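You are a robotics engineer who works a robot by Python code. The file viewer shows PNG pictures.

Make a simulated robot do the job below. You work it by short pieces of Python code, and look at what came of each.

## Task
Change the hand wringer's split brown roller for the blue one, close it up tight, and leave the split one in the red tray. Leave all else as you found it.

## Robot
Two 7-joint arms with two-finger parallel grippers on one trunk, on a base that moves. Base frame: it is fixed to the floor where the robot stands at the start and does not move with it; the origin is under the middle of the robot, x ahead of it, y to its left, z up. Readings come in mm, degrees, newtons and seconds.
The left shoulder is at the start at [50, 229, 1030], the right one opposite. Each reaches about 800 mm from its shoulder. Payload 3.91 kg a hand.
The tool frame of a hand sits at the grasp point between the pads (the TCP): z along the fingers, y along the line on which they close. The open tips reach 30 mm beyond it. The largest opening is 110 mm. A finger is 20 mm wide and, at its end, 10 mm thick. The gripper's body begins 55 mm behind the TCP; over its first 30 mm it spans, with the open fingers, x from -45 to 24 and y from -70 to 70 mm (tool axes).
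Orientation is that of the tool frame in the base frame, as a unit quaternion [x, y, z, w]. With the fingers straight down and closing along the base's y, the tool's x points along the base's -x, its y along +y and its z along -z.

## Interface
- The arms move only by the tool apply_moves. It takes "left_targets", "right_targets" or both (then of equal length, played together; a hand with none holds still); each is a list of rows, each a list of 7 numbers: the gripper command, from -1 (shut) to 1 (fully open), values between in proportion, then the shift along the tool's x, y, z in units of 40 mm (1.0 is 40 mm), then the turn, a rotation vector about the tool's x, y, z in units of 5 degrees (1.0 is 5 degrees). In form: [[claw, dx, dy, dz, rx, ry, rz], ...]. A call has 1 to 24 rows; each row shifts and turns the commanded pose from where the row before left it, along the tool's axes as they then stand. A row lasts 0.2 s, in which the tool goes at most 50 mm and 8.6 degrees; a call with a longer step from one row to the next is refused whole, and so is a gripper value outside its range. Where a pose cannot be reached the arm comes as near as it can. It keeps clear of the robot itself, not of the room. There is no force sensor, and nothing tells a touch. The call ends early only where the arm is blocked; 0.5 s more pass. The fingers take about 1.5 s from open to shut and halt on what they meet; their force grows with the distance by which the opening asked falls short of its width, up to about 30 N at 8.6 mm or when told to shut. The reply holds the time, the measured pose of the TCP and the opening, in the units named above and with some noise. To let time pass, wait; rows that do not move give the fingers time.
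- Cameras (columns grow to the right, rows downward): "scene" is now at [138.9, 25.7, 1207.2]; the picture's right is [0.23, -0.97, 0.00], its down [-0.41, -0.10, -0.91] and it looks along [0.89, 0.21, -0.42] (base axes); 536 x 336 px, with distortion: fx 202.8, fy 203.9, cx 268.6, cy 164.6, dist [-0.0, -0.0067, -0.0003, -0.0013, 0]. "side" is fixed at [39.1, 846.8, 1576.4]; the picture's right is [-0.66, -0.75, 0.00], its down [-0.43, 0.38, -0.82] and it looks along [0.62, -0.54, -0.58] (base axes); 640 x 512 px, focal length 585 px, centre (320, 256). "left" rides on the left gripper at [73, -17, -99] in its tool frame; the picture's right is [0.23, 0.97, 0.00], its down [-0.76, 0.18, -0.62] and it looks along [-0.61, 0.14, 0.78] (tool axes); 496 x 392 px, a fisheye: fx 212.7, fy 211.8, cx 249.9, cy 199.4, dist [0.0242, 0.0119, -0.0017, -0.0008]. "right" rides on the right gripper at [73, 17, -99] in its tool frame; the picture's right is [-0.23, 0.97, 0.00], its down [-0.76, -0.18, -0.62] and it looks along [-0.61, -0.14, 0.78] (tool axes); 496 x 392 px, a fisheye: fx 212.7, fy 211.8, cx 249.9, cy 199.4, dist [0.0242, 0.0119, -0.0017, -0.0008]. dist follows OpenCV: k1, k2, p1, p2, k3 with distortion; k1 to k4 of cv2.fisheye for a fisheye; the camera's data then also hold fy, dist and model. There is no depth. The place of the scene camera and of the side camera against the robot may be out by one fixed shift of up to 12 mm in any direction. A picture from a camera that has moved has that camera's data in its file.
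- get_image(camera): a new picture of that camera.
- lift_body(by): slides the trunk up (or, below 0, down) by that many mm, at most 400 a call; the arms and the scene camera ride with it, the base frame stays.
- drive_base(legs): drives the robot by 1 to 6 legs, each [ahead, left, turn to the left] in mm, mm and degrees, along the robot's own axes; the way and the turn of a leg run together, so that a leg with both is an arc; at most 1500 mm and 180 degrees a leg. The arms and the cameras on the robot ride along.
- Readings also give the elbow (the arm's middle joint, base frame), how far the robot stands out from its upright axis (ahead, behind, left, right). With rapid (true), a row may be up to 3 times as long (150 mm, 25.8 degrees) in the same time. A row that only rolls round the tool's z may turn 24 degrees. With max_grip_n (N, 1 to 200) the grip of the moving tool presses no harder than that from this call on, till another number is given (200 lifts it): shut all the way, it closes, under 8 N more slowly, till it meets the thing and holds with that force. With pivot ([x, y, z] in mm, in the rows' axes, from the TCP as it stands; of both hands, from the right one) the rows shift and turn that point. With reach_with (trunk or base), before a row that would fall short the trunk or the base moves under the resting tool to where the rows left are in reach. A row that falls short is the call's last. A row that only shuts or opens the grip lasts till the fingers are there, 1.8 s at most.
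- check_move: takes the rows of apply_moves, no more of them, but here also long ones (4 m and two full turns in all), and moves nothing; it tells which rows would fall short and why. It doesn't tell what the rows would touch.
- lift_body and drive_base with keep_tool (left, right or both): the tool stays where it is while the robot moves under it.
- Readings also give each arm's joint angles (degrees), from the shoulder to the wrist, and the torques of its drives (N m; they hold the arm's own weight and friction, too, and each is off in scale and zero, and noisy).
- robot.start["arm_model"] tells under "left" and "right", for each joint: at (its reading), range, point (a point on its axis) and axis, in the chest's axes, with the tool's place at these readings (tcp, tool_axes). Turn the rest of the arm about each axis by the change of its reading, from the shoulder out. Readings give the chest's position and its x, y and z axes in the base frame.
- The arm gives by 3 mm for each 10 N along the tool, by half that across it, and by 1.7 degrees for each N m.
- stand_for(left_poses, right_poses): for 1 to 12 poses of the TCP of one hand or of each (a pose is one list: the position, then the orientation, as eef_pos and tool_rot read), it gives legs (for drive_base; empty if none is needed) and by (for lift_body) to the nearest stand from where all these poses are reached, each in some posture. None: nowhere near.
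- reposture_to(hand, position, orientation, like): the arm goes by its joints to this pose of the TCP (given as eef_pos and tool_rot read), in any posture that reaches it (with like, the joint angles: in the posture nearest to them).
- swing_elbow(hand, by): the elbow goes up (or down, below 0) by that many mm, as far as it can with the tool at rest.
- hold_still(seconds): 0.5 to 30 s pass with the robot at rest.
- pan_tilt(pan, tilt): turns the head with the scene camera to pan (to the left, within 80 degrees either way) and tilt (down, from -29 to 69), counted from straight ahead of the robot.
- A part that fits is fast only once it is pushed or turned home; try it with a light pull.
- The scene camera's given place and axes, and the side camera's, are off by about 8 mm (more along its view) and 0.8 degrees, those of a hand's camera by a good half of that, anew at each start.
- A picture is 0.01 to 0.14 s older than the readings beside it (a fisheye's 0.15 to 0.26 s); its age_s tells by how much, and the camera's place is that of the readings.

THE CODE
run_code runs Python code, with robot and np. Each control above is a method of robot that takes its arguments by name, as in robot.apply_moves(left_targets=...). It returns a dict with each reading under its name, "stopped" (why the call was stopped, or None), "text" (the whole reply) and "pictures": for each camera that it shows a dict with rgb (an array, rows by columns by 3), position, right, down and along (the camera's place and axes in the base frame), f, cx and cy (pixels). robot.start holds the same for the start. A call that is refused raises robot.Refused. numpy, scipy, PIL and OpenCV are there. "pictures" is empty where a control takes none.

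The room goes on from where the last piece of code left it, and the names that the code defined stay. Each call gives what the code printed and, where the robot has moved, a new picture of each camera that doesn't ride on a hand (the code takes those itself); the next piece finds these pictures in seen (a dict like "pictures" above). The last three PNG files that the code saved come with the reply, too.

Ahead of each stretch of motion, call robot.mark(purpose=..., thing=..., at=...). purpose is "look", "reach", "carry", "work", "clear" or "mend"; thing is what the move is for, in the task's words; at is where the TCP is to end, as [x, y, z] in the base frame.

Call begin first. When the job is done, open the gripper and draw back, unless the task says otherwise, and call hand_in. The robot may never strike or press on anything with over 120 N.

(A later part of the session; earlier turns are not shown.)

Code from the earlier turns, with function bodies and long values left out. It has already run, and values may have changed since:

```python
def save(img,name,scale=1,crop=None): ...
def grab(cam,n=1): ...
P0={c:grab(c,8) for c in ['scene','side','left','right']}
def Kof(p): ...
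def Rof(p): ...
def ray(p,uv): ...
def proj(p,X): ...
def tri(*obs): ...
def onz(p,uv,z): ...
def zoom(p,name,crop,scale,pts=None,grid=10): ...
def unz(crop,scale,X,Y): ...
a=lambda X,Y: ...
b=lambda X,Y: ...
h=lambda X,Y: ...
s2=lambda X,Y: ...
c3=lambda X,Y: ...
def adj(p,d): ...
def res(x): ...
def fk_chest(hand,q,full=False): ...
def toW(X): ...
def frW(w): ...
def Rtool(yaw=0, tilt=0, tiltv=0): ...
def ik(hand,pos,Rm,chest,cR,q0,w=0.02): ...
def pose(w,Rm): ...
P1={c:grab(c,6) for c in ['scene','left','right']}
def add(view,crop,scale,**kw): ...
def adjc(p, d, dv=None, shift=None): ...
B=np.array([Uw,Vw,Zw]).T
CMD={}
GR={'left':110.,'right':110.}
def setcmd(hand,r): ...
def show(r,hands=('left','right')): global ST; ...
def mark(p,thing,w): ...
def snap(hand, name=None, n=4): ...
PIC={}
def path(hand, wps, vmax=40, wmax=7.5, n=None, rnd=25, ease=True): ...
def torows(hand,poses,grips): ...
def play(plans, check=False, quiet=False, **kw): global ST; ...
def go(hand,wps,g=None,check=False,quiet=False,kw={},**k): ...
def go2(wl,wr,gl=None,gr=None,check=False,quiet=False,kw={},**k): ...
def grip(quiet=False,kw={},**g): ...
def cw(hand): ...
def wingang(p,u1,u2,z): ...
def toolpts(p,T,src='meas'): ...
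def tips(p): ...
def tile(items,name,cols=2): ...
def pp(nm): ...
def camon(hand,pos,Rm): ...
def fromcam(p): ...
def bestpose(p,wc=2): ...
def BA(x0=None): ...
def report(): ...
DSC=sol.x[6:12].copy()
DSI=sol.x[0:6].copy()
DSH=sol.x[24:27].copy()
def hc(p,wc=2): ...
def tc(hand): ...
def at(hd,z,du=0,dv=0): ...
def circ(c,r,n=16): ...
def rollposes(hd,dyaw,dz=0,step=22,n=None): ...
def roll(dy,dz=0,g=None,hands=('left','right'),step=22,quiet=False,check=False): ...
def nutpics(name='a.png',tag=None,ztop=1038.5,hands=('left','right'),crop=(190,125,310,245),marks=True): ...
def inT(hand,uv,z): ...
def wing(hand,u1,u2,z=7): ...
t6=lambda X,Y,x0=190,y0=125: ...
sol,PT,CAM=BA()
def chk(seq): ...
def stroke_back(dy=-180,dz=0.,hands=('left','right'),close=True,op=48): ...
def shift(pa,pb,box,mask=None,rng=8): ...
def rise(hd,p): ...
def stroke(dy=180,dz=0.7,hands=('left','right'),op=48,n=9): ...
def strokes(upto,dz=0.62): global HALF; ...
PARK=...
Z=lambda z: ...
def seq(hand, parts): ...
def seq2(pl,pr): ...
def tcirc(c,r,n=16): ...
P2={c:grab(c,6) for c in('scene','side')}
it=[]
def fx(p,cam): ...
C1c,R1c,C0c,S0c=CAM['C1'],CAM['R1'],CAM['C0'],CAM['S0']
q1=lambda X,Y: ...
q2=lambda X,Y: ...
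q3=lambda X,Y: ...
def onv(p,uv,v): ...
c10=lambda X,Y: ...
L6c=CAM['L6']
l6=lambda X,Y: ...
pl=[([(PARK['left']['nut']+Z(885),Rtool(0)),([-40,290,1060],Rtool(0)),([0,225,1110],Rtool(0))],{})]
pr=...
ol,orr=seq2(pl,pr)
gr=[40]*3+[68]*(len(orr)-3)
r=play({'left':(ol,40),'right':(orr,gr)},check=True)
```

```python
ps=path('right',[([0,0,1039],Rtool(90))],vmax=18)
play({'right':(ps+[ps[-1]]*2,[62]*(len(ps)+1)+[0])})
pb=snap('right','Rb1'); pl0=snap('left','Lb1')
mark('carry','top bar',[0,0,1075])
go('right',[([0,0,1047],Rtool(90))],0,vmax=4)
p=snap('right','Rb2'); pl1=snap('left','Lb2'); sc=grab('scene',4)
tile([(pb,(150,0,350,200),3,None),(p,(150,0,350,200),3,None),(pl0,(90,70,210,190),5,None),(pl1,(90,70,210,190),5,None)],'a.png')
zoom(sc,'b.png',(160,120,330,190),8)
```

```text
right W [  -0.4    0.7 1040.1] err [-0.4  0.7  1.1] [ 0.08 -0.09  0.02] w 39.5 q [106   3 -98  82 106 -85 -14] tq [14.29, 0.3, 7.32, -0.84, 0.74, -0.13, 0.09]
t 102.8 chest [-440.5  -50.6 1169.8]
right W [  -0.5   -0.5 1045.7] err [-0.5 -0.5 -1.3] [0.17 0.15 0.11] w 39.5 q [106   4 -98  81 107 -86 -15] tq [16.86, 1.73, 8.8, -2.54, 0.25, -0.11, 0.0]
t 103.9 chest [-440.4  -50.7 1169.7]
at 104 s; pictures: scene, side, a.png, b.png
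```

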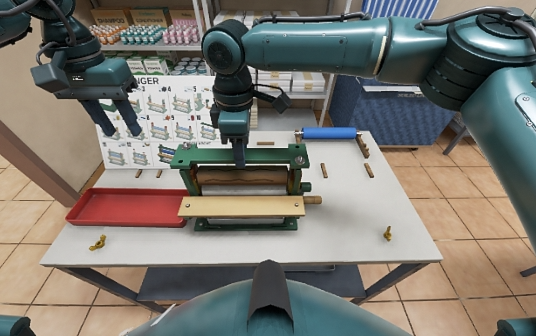

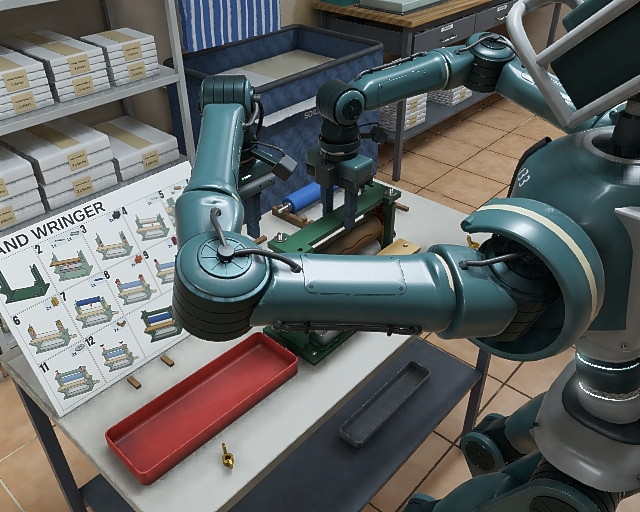

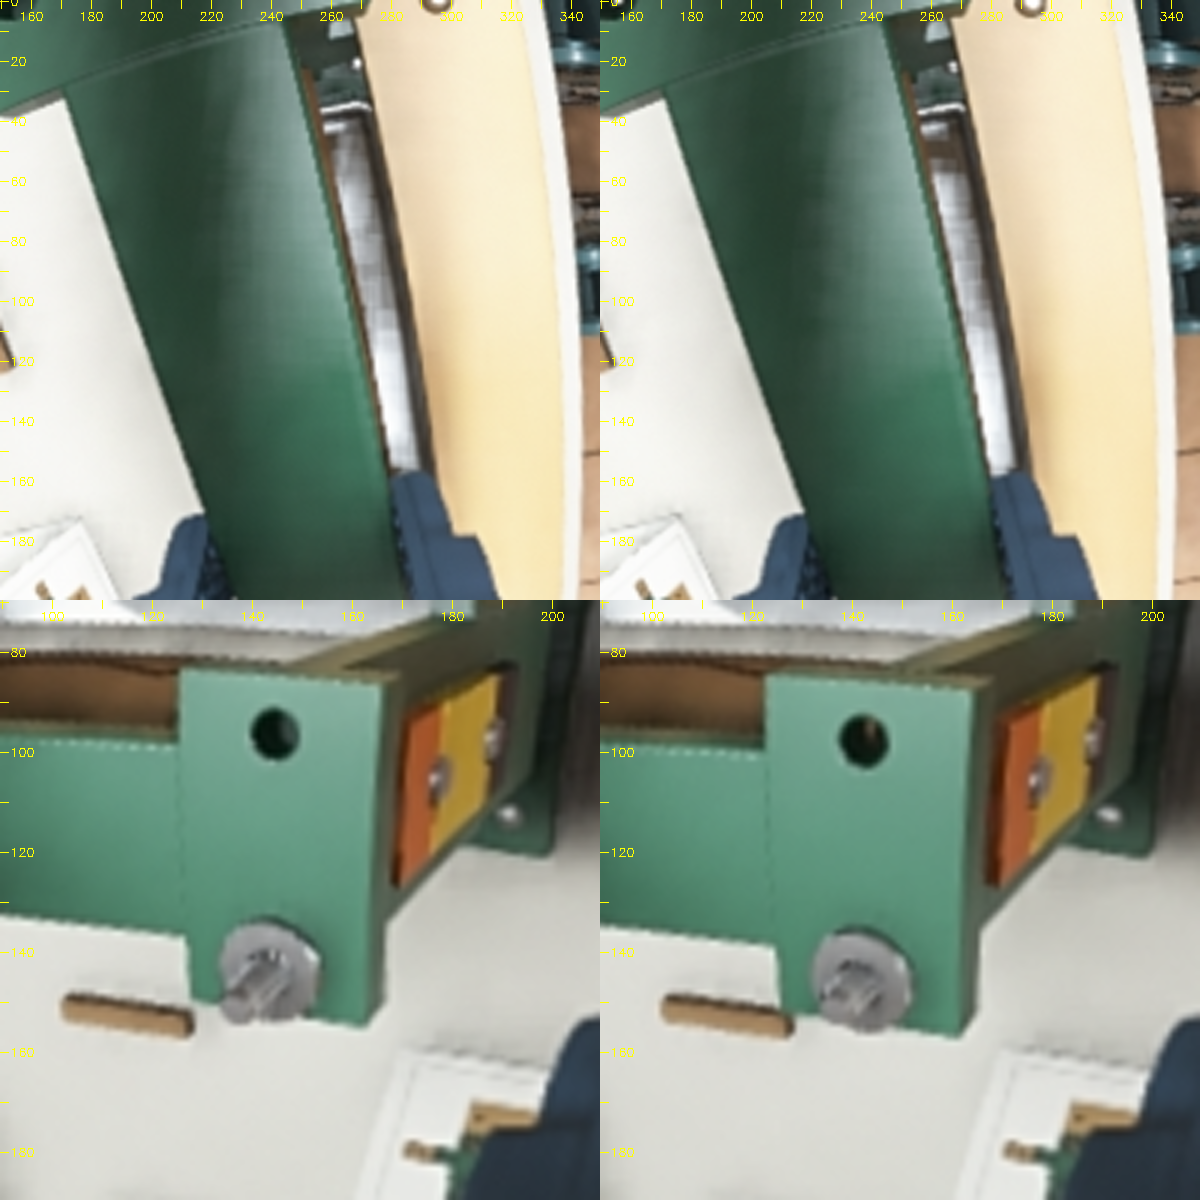

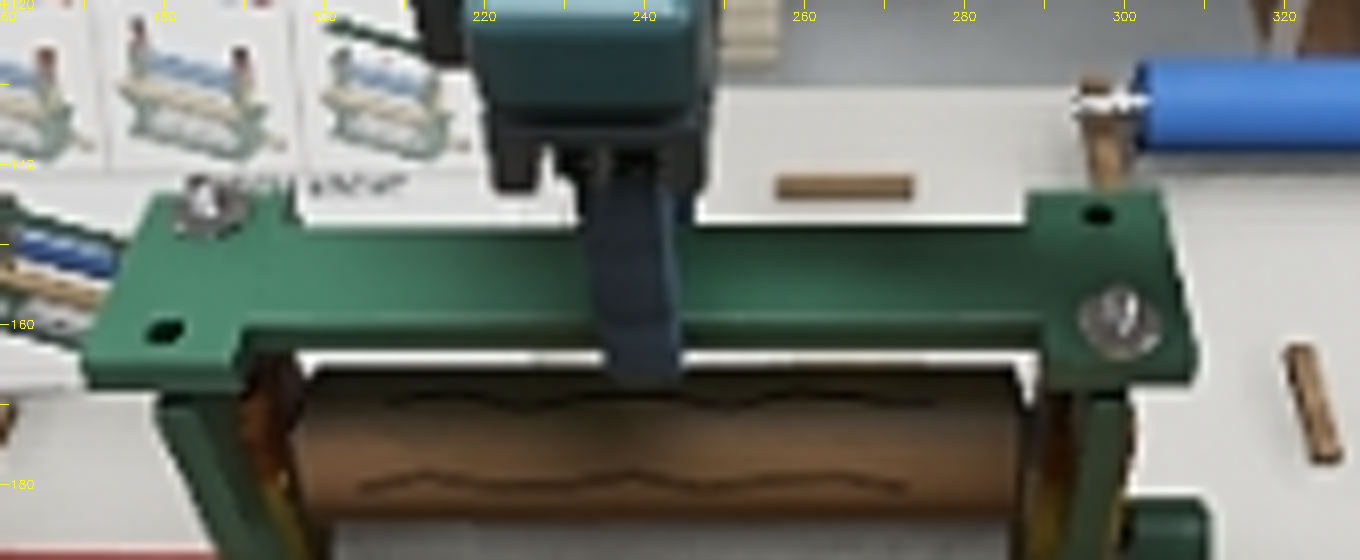

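```python
go('right',[([0,0,1072],Rtool(90))],0,vmax=5)
p=snap('right','Rb3'); pl1=snap('left','Lb3'); sc=grab('scene',4); PIC['Cb3']=sc
tile([(p,(130,0,380,250),2.6,None),(pl1,(80,70,210,200),5,None)],'a.png')
zoom(sc,'b.png',(160,120,330,190),8)
```

```text
right W [   0.4   -0.7 1070.5] err [ 0.4 -0.7 -1.5] [0.17 0.15 0.02] w 39.5 q [108   3 -96  80 108 -89 -16] tq [16.68, 0.93, 8.58, -2.75, 0.22, -0.08, -0.04]
t 105.4 chest [-440.5  -50.7 1169.8]
at 105 s; pictures: scene, side, a.png, b.png
```

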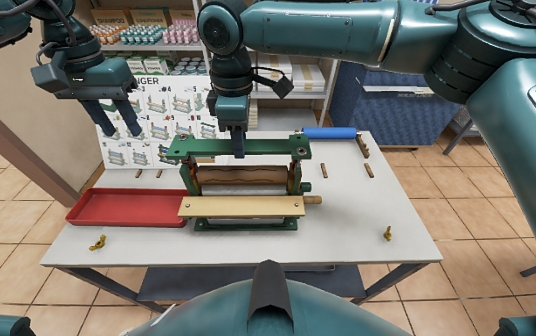

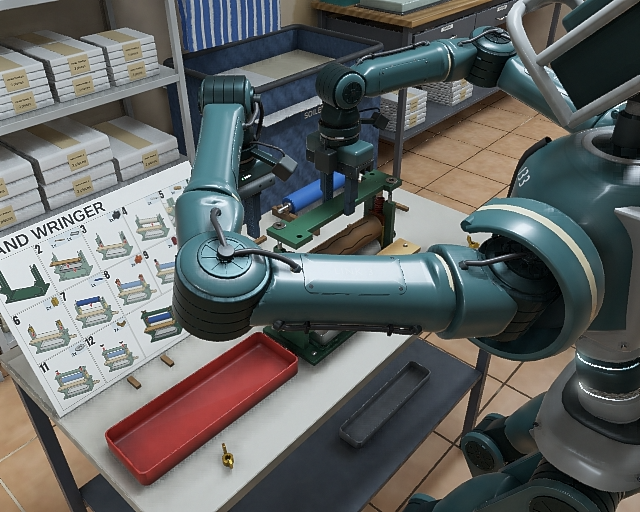

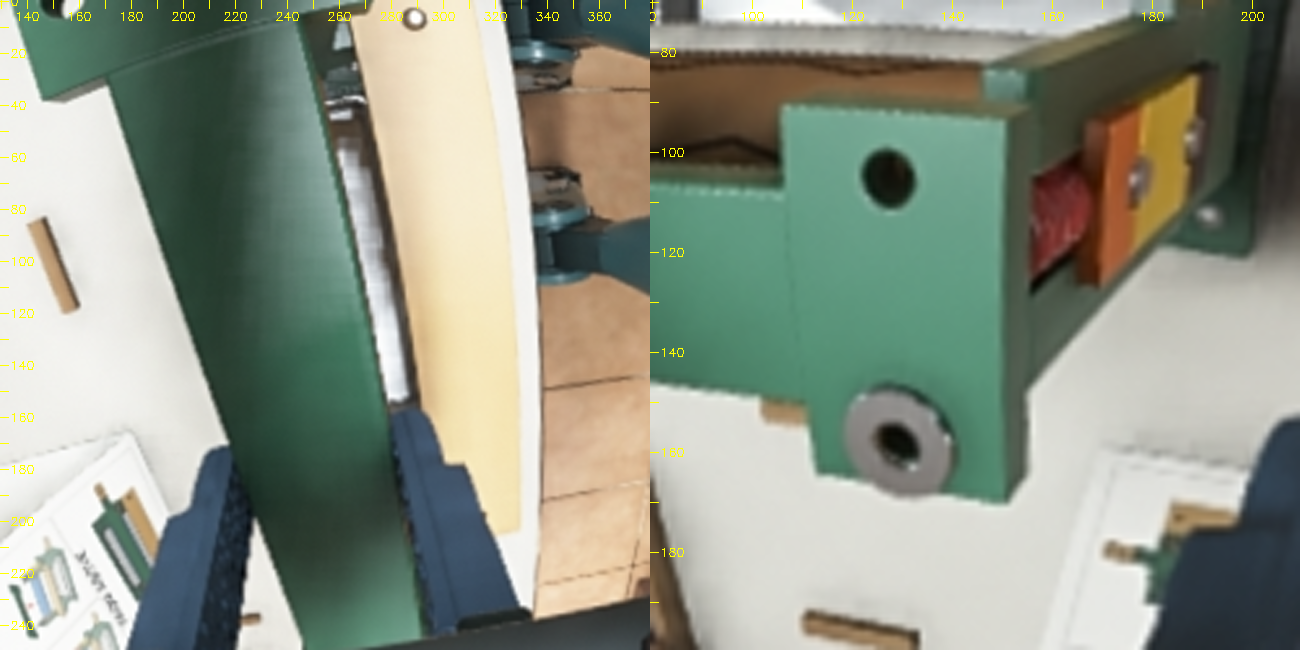

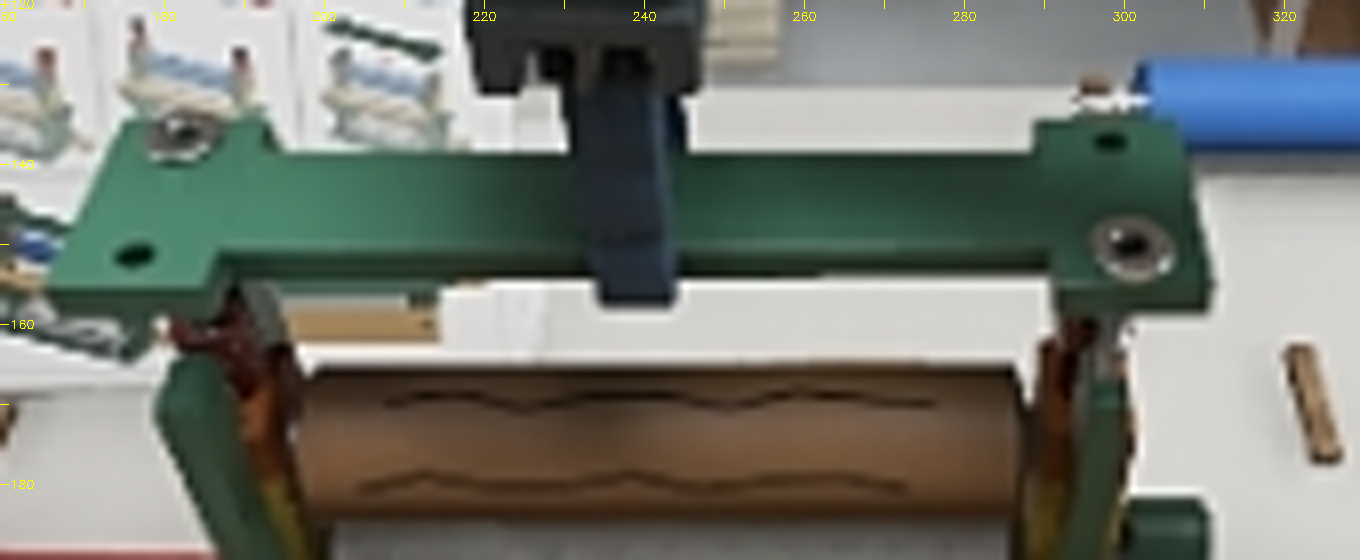

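```python
REST=np.array([155,-338.,0])
orr=path('right',[([0,0,1092],Rtool(90)),([115,-190,1085],Rtool(90)),(REST+Z(960),Rtool(90)),(REST+Z(855),Rtool(90))],vmax=32,rnd=50)
ol=[CMD['left']]*7+path('left',[([0,135,1105],Rtool(0)),([0,125,1075],Rtool(0))],vmax=22)
print(len(orr),len(ol))
r=play({'left':(ol,40),'right':(orr,0)},check=True)
if 'every row' in r['text']:
    mark('carry','top bar',REST+Z(838.3))
    play({'left':(ol,40),'right':(orr,0)})
    p=snap('right','Rb4'); zoom(p,'a.png',(100,0,400,300),3.5,proj(hc(p),[frW([u,v,813]) for u in(123,187) for v in(-259,-418)]))
    p=snap('left','Ls0'); zoom(p,'b.png',(170,80,330,240),6.5,proj(hc(p),circ([0,125,1013],8)))
    sc=grab('scene',4); PIC['Cs0']=sc; zoom(sc,'c.png',(160,110,400,210),6)
```

```text
19 15
every row is in reach
left W [   0.2  123.9 1075.7] err [ 0.2 -1.1  0.7] [0.12 0.11 0.16] w 39.8 q [ 104   45  -91  105  -78   96 -118] tq [14.07, -1.31, 6.81, -1.63, -0.02, 0.0, 0.01]
right W [ 154.6 -338.7  854.5] err [-0.4 -0.7 -0.5] [0.17 0.15 0.11] w 39.5 q [  83   30 -104   51   96  -73  -69] tq [19.9, 0.45, 6.83, -1.18, 0.08, 0.04, 0.06]
t 109.6 chest [-440.5  -52.7 1170.2]
at 110 s; pictures: scene, side, a.png, b.png, c.png
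```

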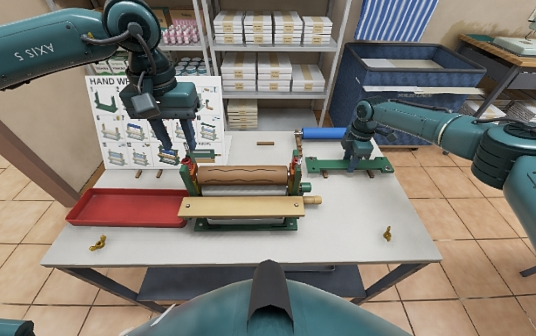

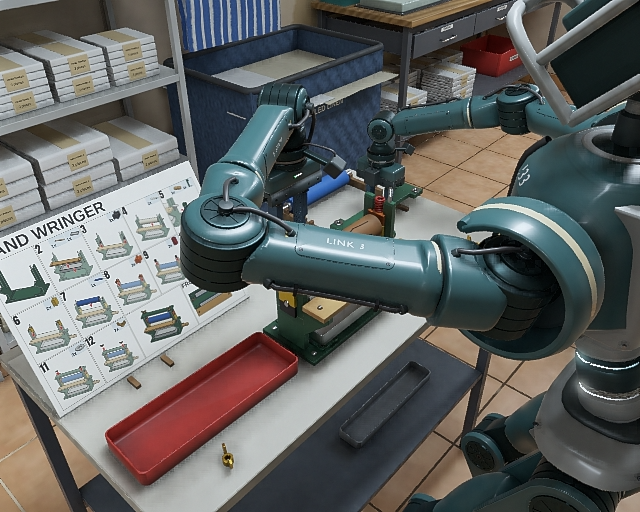

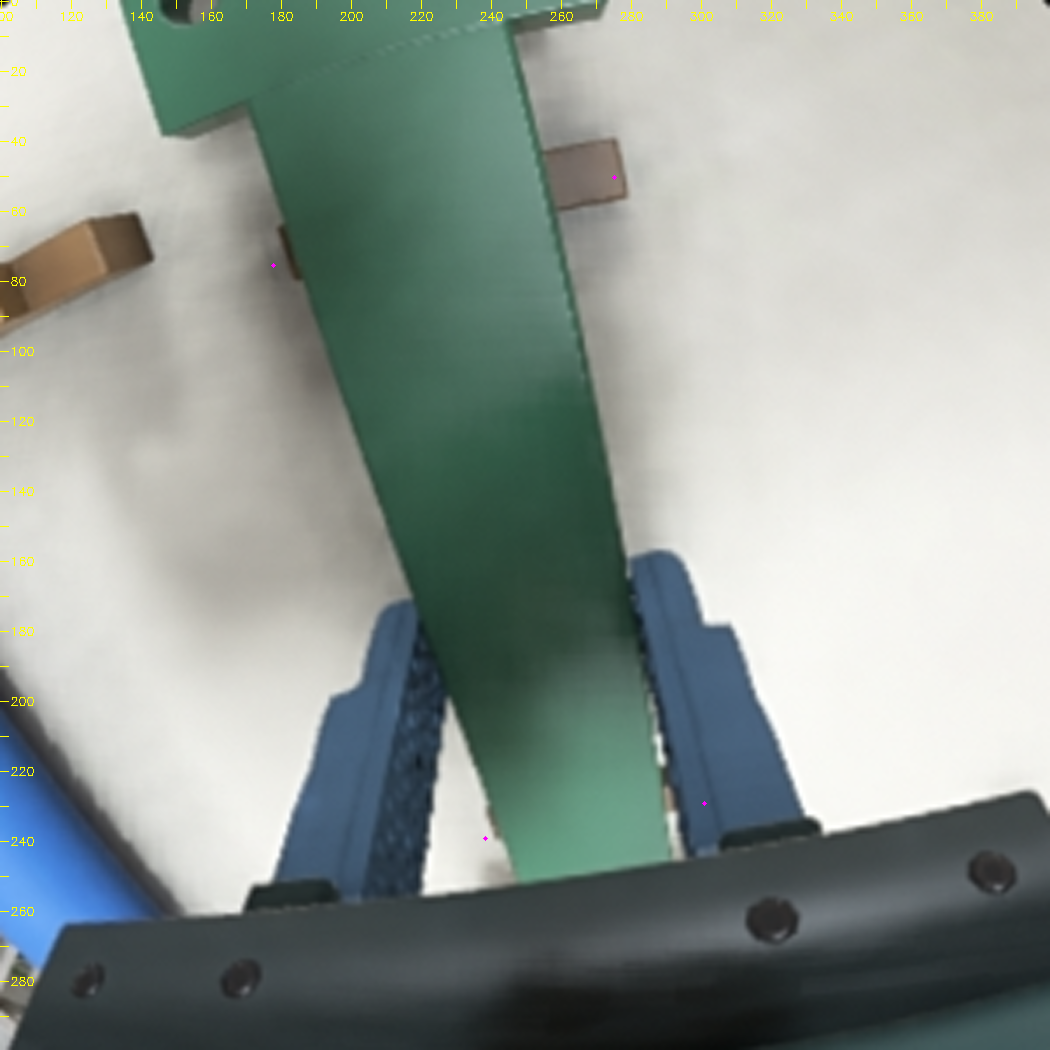

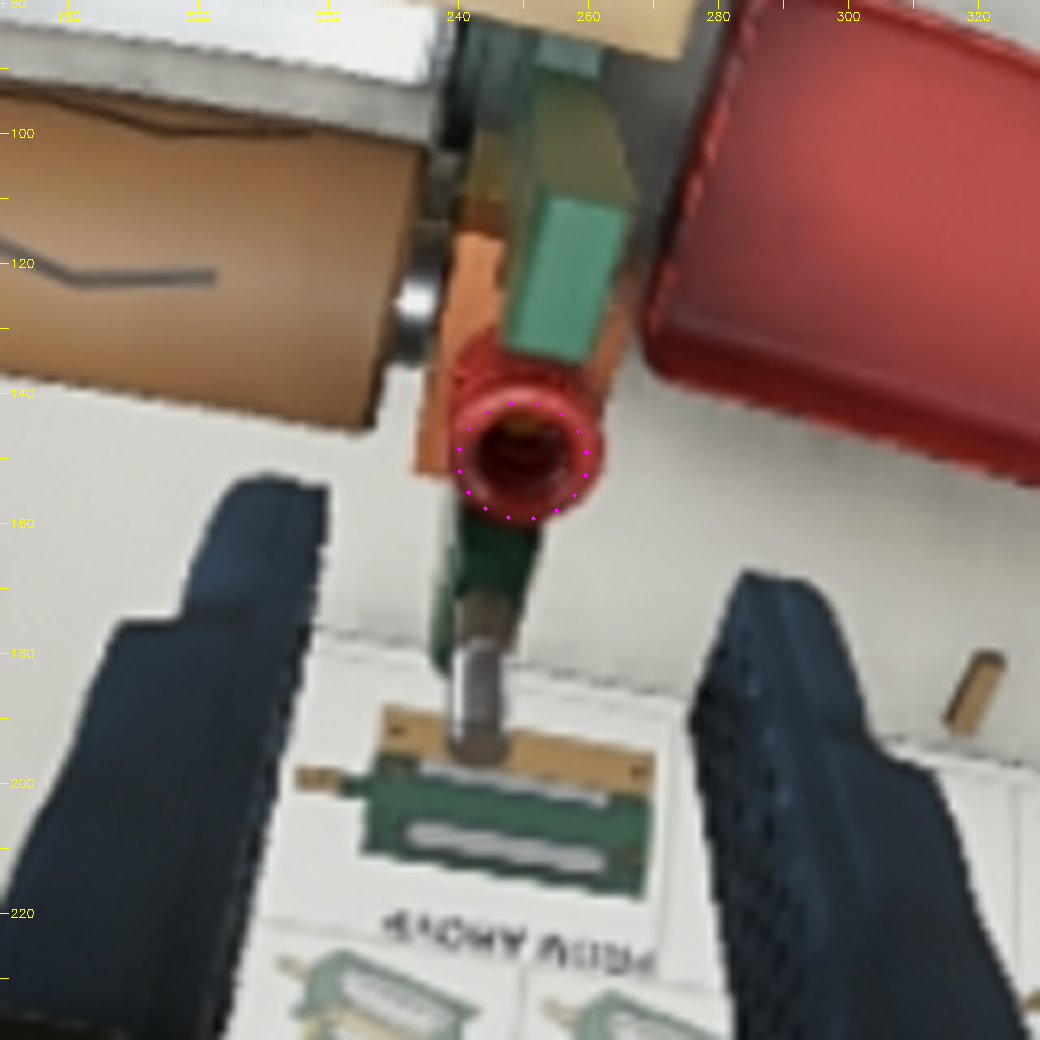

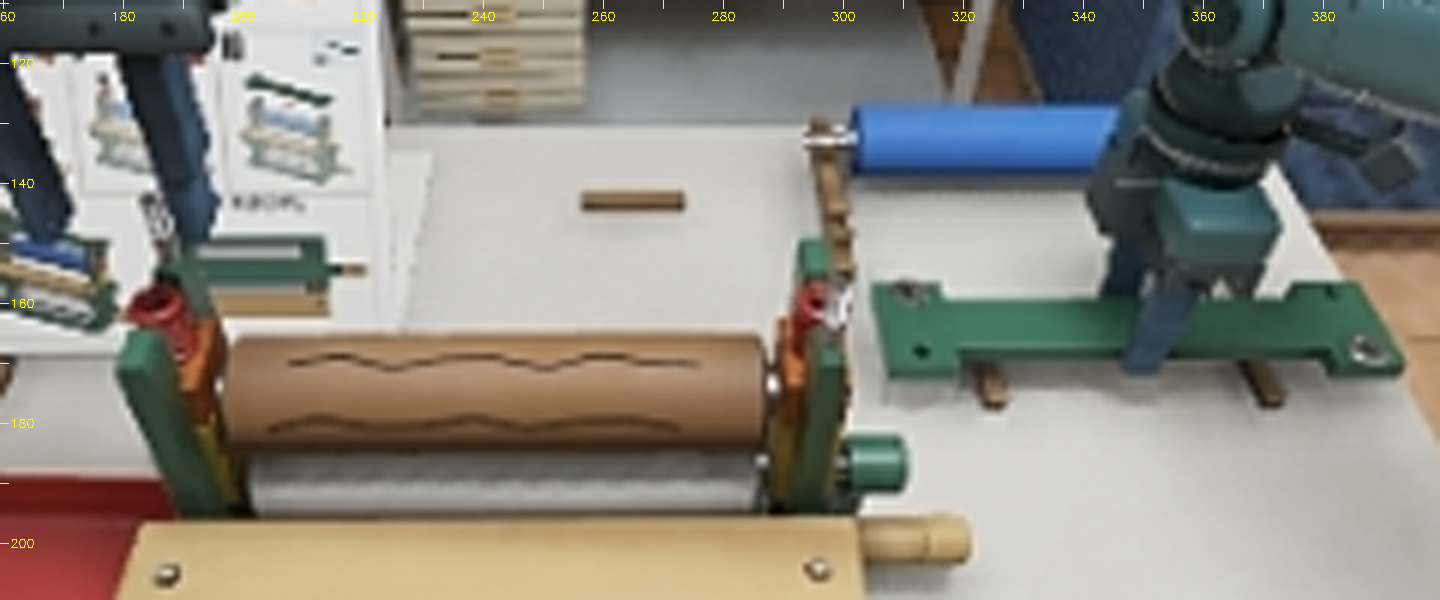

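```python
X,e=tri((hc(PIC['Rb4']),unz((100,0),3.5,621,168)),(CAM['C1'],q1(657,467)),(CAM['C0'],q3(708,1052))); print(toW(X),e)
ps=path('right',[(REST+Z(838.3),Rtool(90))],vmax=5)
play({'right':(ps+[ps[-1]],0)})
pa=snap('right','Rb5')
mark('clear','top bar',REST+Z(900))
grip(right=60)
pb=snap('right','Rb6'); print('bar shift on release',shift(pa,pb,(140,5,200,45)))
orr=path('right',[(REST+Z(890),Rtool(90)),([90,-260,1080],Rtool(50)),([0,-130,1110],Rtool(3)),([0,-125,1075],Rtool(0))])
g=[60]*3+[40]*(len(orr)-3)
r=play({'right':(orr,g)},check=True)
if 'every row' in r['text']:
    mark('reach','right spring',[0,-125,1023])
    play({'right':(orr,g)})
    p=snap('right','Rs0'); zoom(p,'a.png',(170,80,330,240),6.5,proj(hc(p),circ([0,-125,1013],9.5)))
    sc=grab('scene',4); PIC['Cs1']=sc; zoom(sc,'b.png',(280,130,410,200),10)
```

```text
[ 122.6 -417.9  813.2] [array([-1.2,  2.5]), array([0.5, 0.2]), array([ 0., -0.])]
right W [ 154.6 -336.8  838.6] err [-0.4  1.2  0.3] [ 0.09  0.08 -0.06] w 39.5 q [  81   29 -104   50   96  -72  -70] tq [17.83, -0.15, 6.36, -0.3, 0.29, 0.16, 0.04]
t 110.9 chest [-440.9  -52.7 1170.2]
right W [ 153.8 -337.4  837.2] err [-1.2  0.6 -1.1] [ 0.09  0.08 -0.06] w 59.6 q [  81   29 -104   50   96  -71  -70] tq [16.98, -0.25, 5.88, -1.17, 0.18, -0.06, -0.03]
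t 111.7 chest [-440.9  -52.6 1170.2]
bar shift on release (array([-2. ,  0.2]), np.float32(2.7349331))
every row is in reach
right W [  -0.4 -124.1 1075.5] err [-0.4  0.9  0.5] [-0.13 -0.22  0.05] w 39.6 q [ 114   24 -103   97  111  -85   68] tq [13.45, 0.4, 7.26, -2.92, 0.1, 0.03, -0.02]
t 115.3 chest [-441.6  -51.9 1168.3]
at 115 s; pictures: scene, side, a.png, b.png
```

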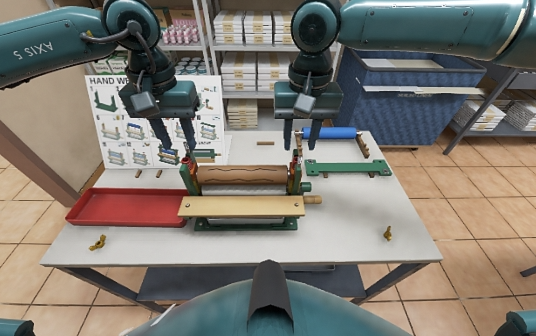

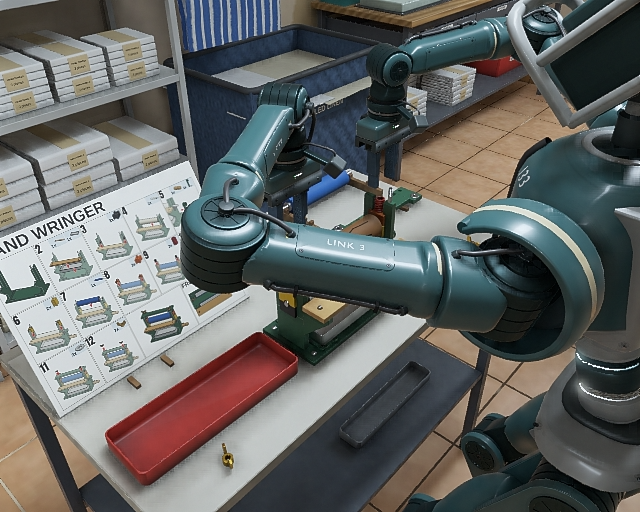

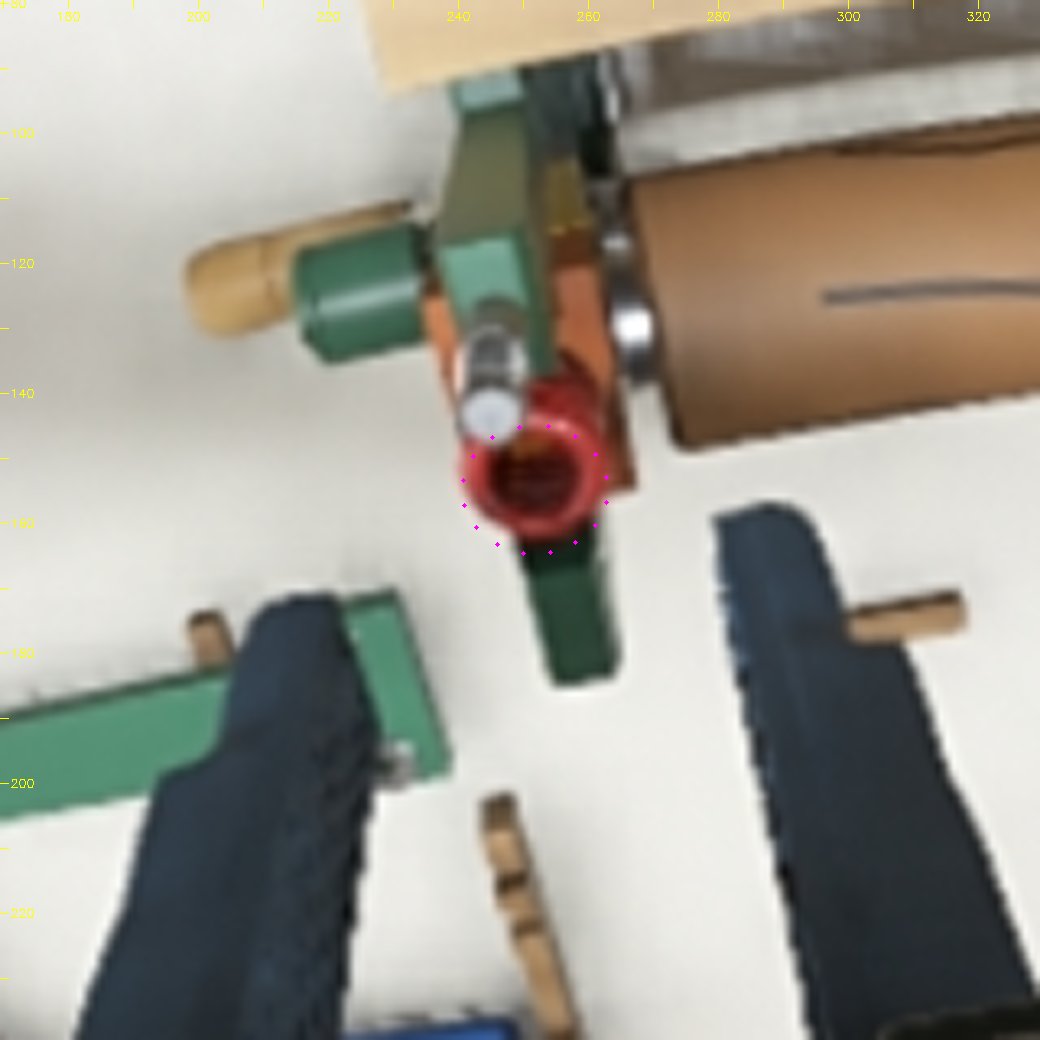

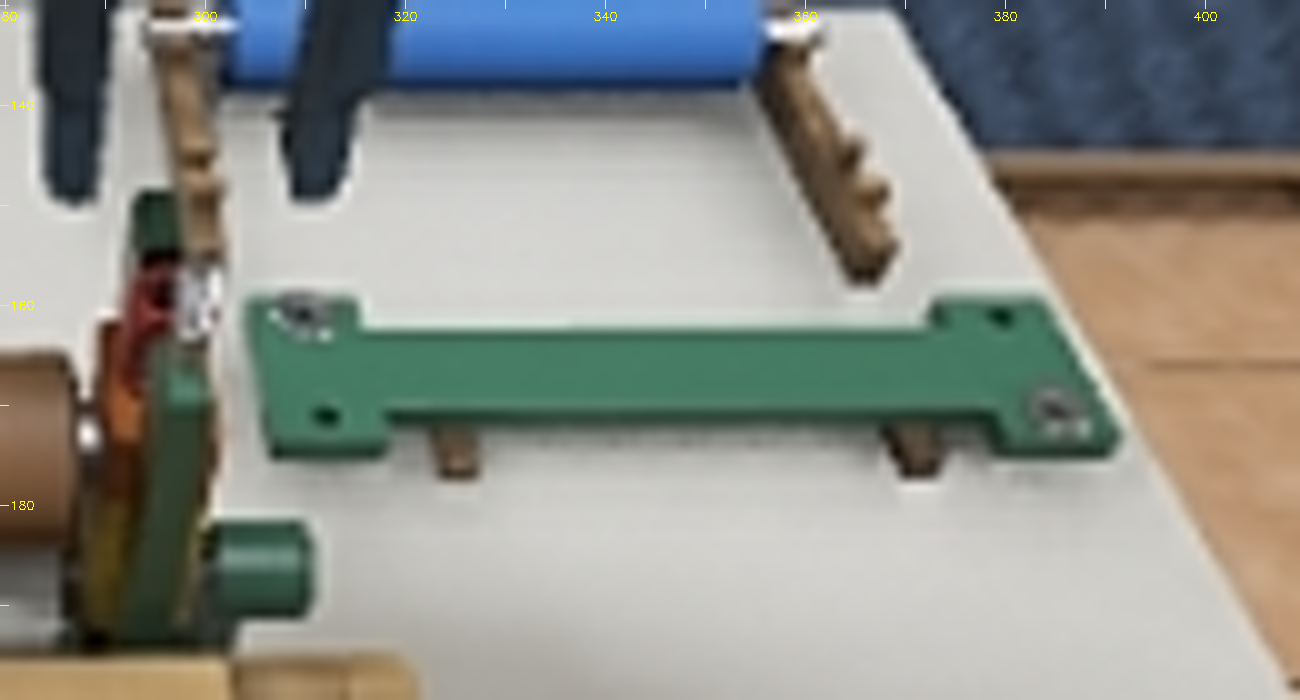

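```python
END={'left':np.array([0,125.,0]),'right':np.array([0,-125.,0])}
HH=('left','right')
def both(wf,g=None,close=None,k={},kw={},check=False,settle=1):
    # wf(hand) -> list of (waypoints, options)
    ol,orr=seq2(wf('left'),wf('right')); pl={}
    for hd,o in(('left',ol),('right',orr)):
        gg=[GR[hd] if g is None else g]*len(o) if (g is None or np.isscalar(g)) else list(g)+[g[-1]]*(len(o)-len(g))
        if close is not None: o=o+[o[-1]]*(settle+1); gg=gg+[gg[-1]]*settle+[close]
        pl[hd]=(o,gg)
    return play(pl,check=check,**kw)
def pics2(name,tag,crop=(190,110,310,230),sc=6,mk=None):
    it=[]
    for hd in HH:
        p=snap(hd,hd[0].upper()+tag); it.append((p,crop,sc,None if mk is None else proj(hc(p),mk(hd))))
    tile(it,name)
mark('reach','springs',END['right']+Z(1023))
both(lambda hd:[([(END[hd]+Z(1023),Rtool(0))],dict(vmax=20))],36,close=0)
pics2('a.png','s1',mk=lambda hd:circ(END[hd]+Z(1013),9.5))
mark('carry','springs',END['right']+Z(1075))
both(lambda hd:[([(END[hd]+Z(1062),Rtool(0))],dict(vmax=9))],0)
pics2('b.png','s2',crop=(190,90,310,210),mk=lambda hd:circ(END[hd]+Z(984),9.5))
sc=grab('scene',4); PIC['Cs2']=sc; zoom(sc,'c.png',(160,120,330,200),8)
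```

```text
left W [  -0.   125.7 1023.6] err [-0.   0.7  0.6] [0.12 0.11 0.16] w 19.7 q [  99   46  -93  107  -83   91 -118] tq [13.73, -1.13, 6.84, -0.96, -0.04, -0.01, 0.01]
right W [  -0.  -124.8 1023.6] err [-0.   0.2  0.6] [-0.13 -0.22  0.05] w 19.6 q [ 110   24 -107   99  106  -80   70] tq [14.4, -0.31, 7.51, -2.04, 0.22, 0.02, 0.03]
t 117.3 chest [-441.4  -51.9 1170.4]
left W [  -1.4  125.7 1062.6] err [-1.4  0.7  0.6] [0.12 0.11 0.16] w 19.7 q [ 104   45  -92  106  -78   95 -118] tq [14.05, -1.66, 6.97, -1.51, -0.03, 0.04, 0.03]
right W [   1.4 -124.2 1061.5] err [ 1.4  0.8 -0.5] [-0.13 -0.22  0.05] w 19.6 q [ 113   24 -104   97  110  -83   68] tq [14.29, -0.21, 7.46, -2.41, 0.17, -0.01, 0.0]
t 118.9 chest [-441.3  -52.  1170.3]
at 119 s; pictures: scene, side, a.png, b.png, c.png
```

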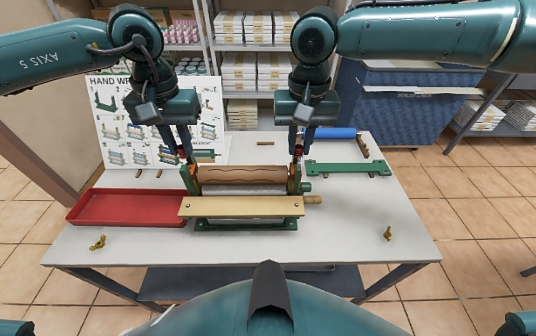

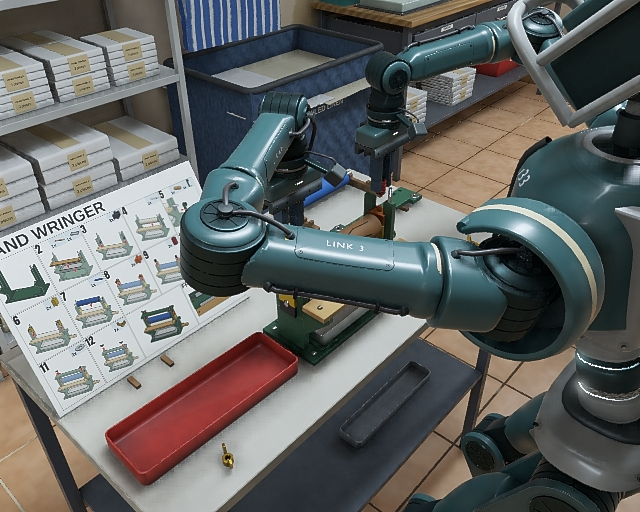

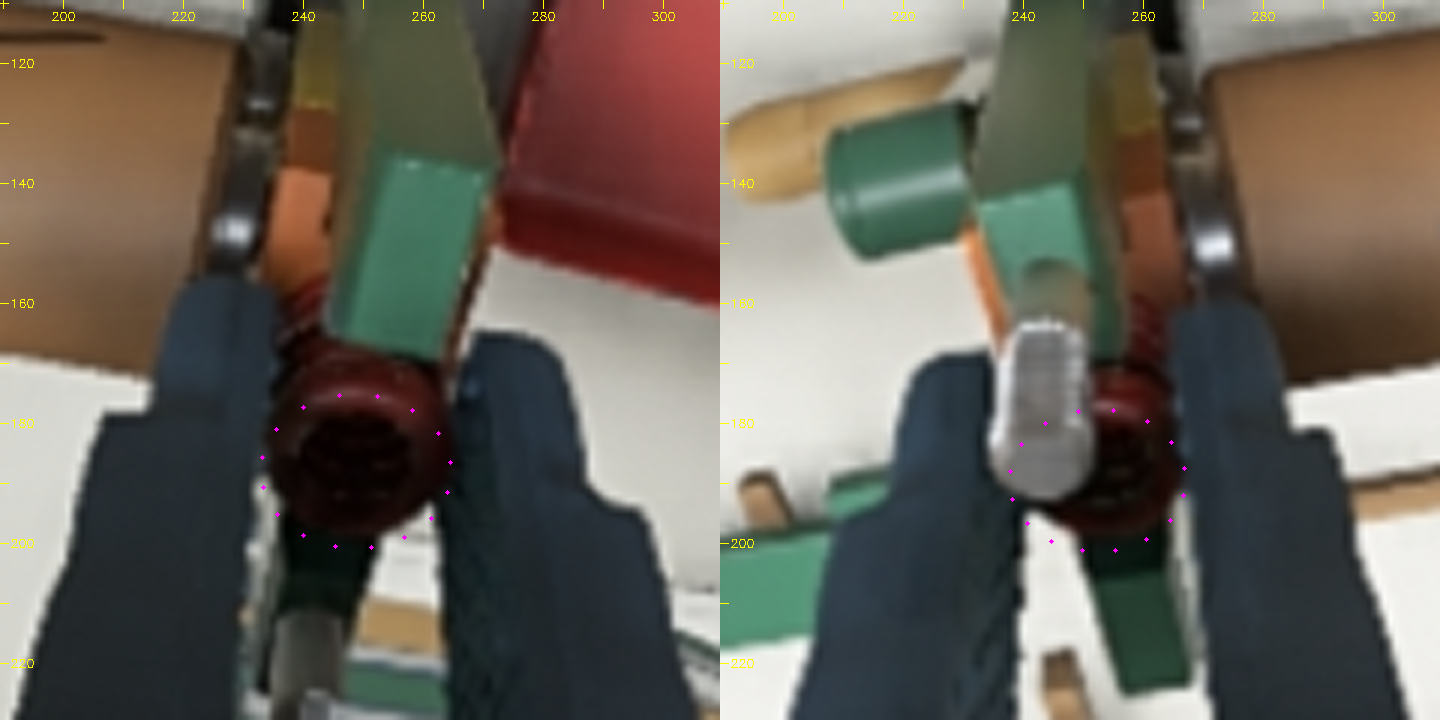

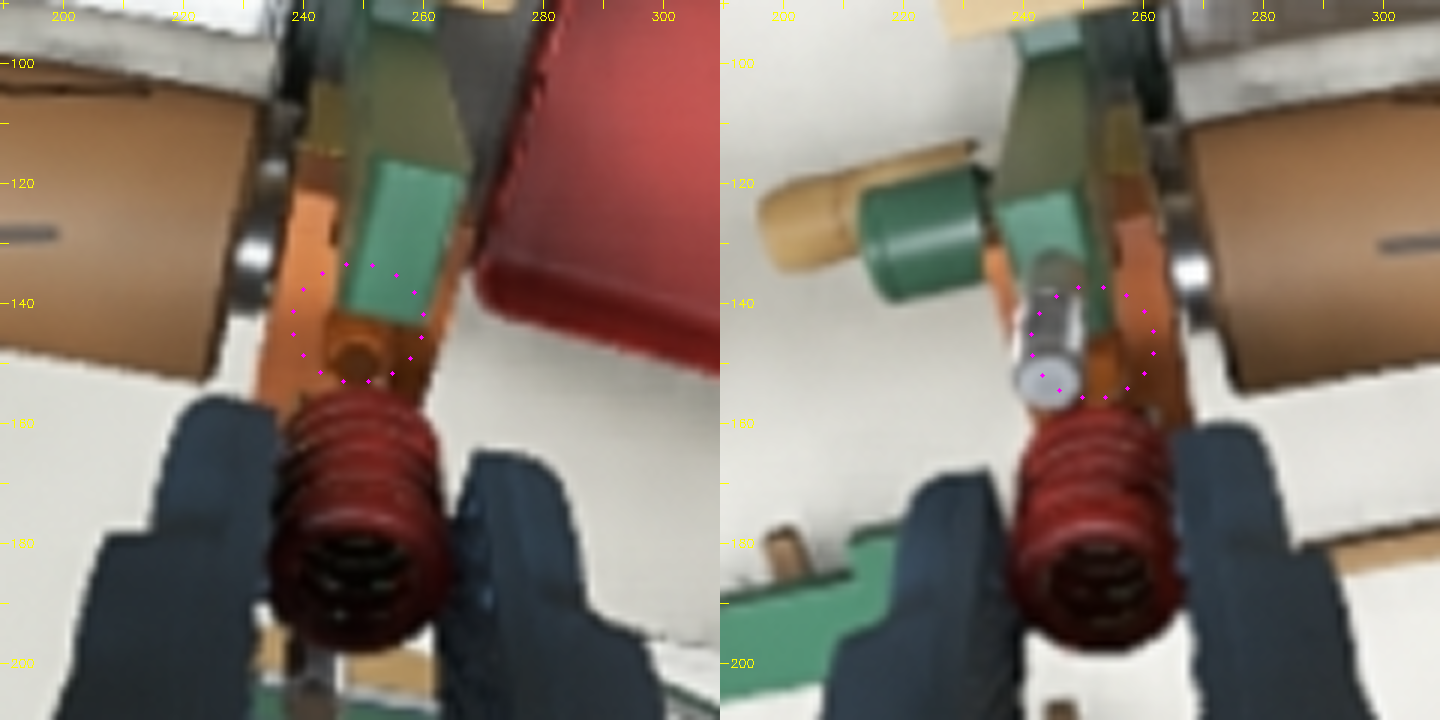

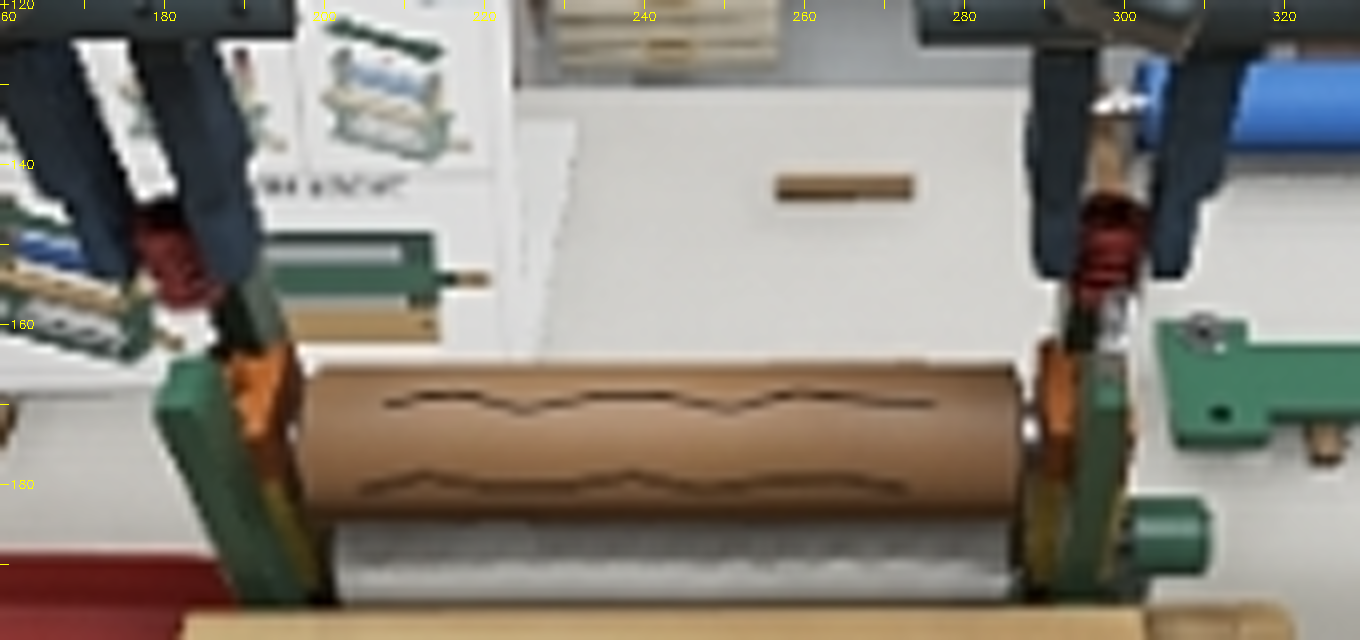

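```python
Ls0,Ls1,Ls2=[hc(PIC[k]) for k in('Ls0','Ls1','Ls2')]; Rs0,Rs1,Rs2=[hc(PIC[k]) for k in('Rs0','Rs1','Rs2')]
Cs2=dict(CAM['C1'],rgb=PIC['Cs2']['rgb']); Lb3=hc(PIC['Lb3'])
tile([(Ls2,(215,105,275,175),10,None),(Cs2,(172,150,202,185),20,None),(Rs2,(225,105,285,175),10,None),(Cs2,(278,150,308,185),20,None)],'a.png')
zoom(Lb3,'b.png',(140,75,205,140),14)
```

```text
at 119 s; pictures: a.png, b.png
```

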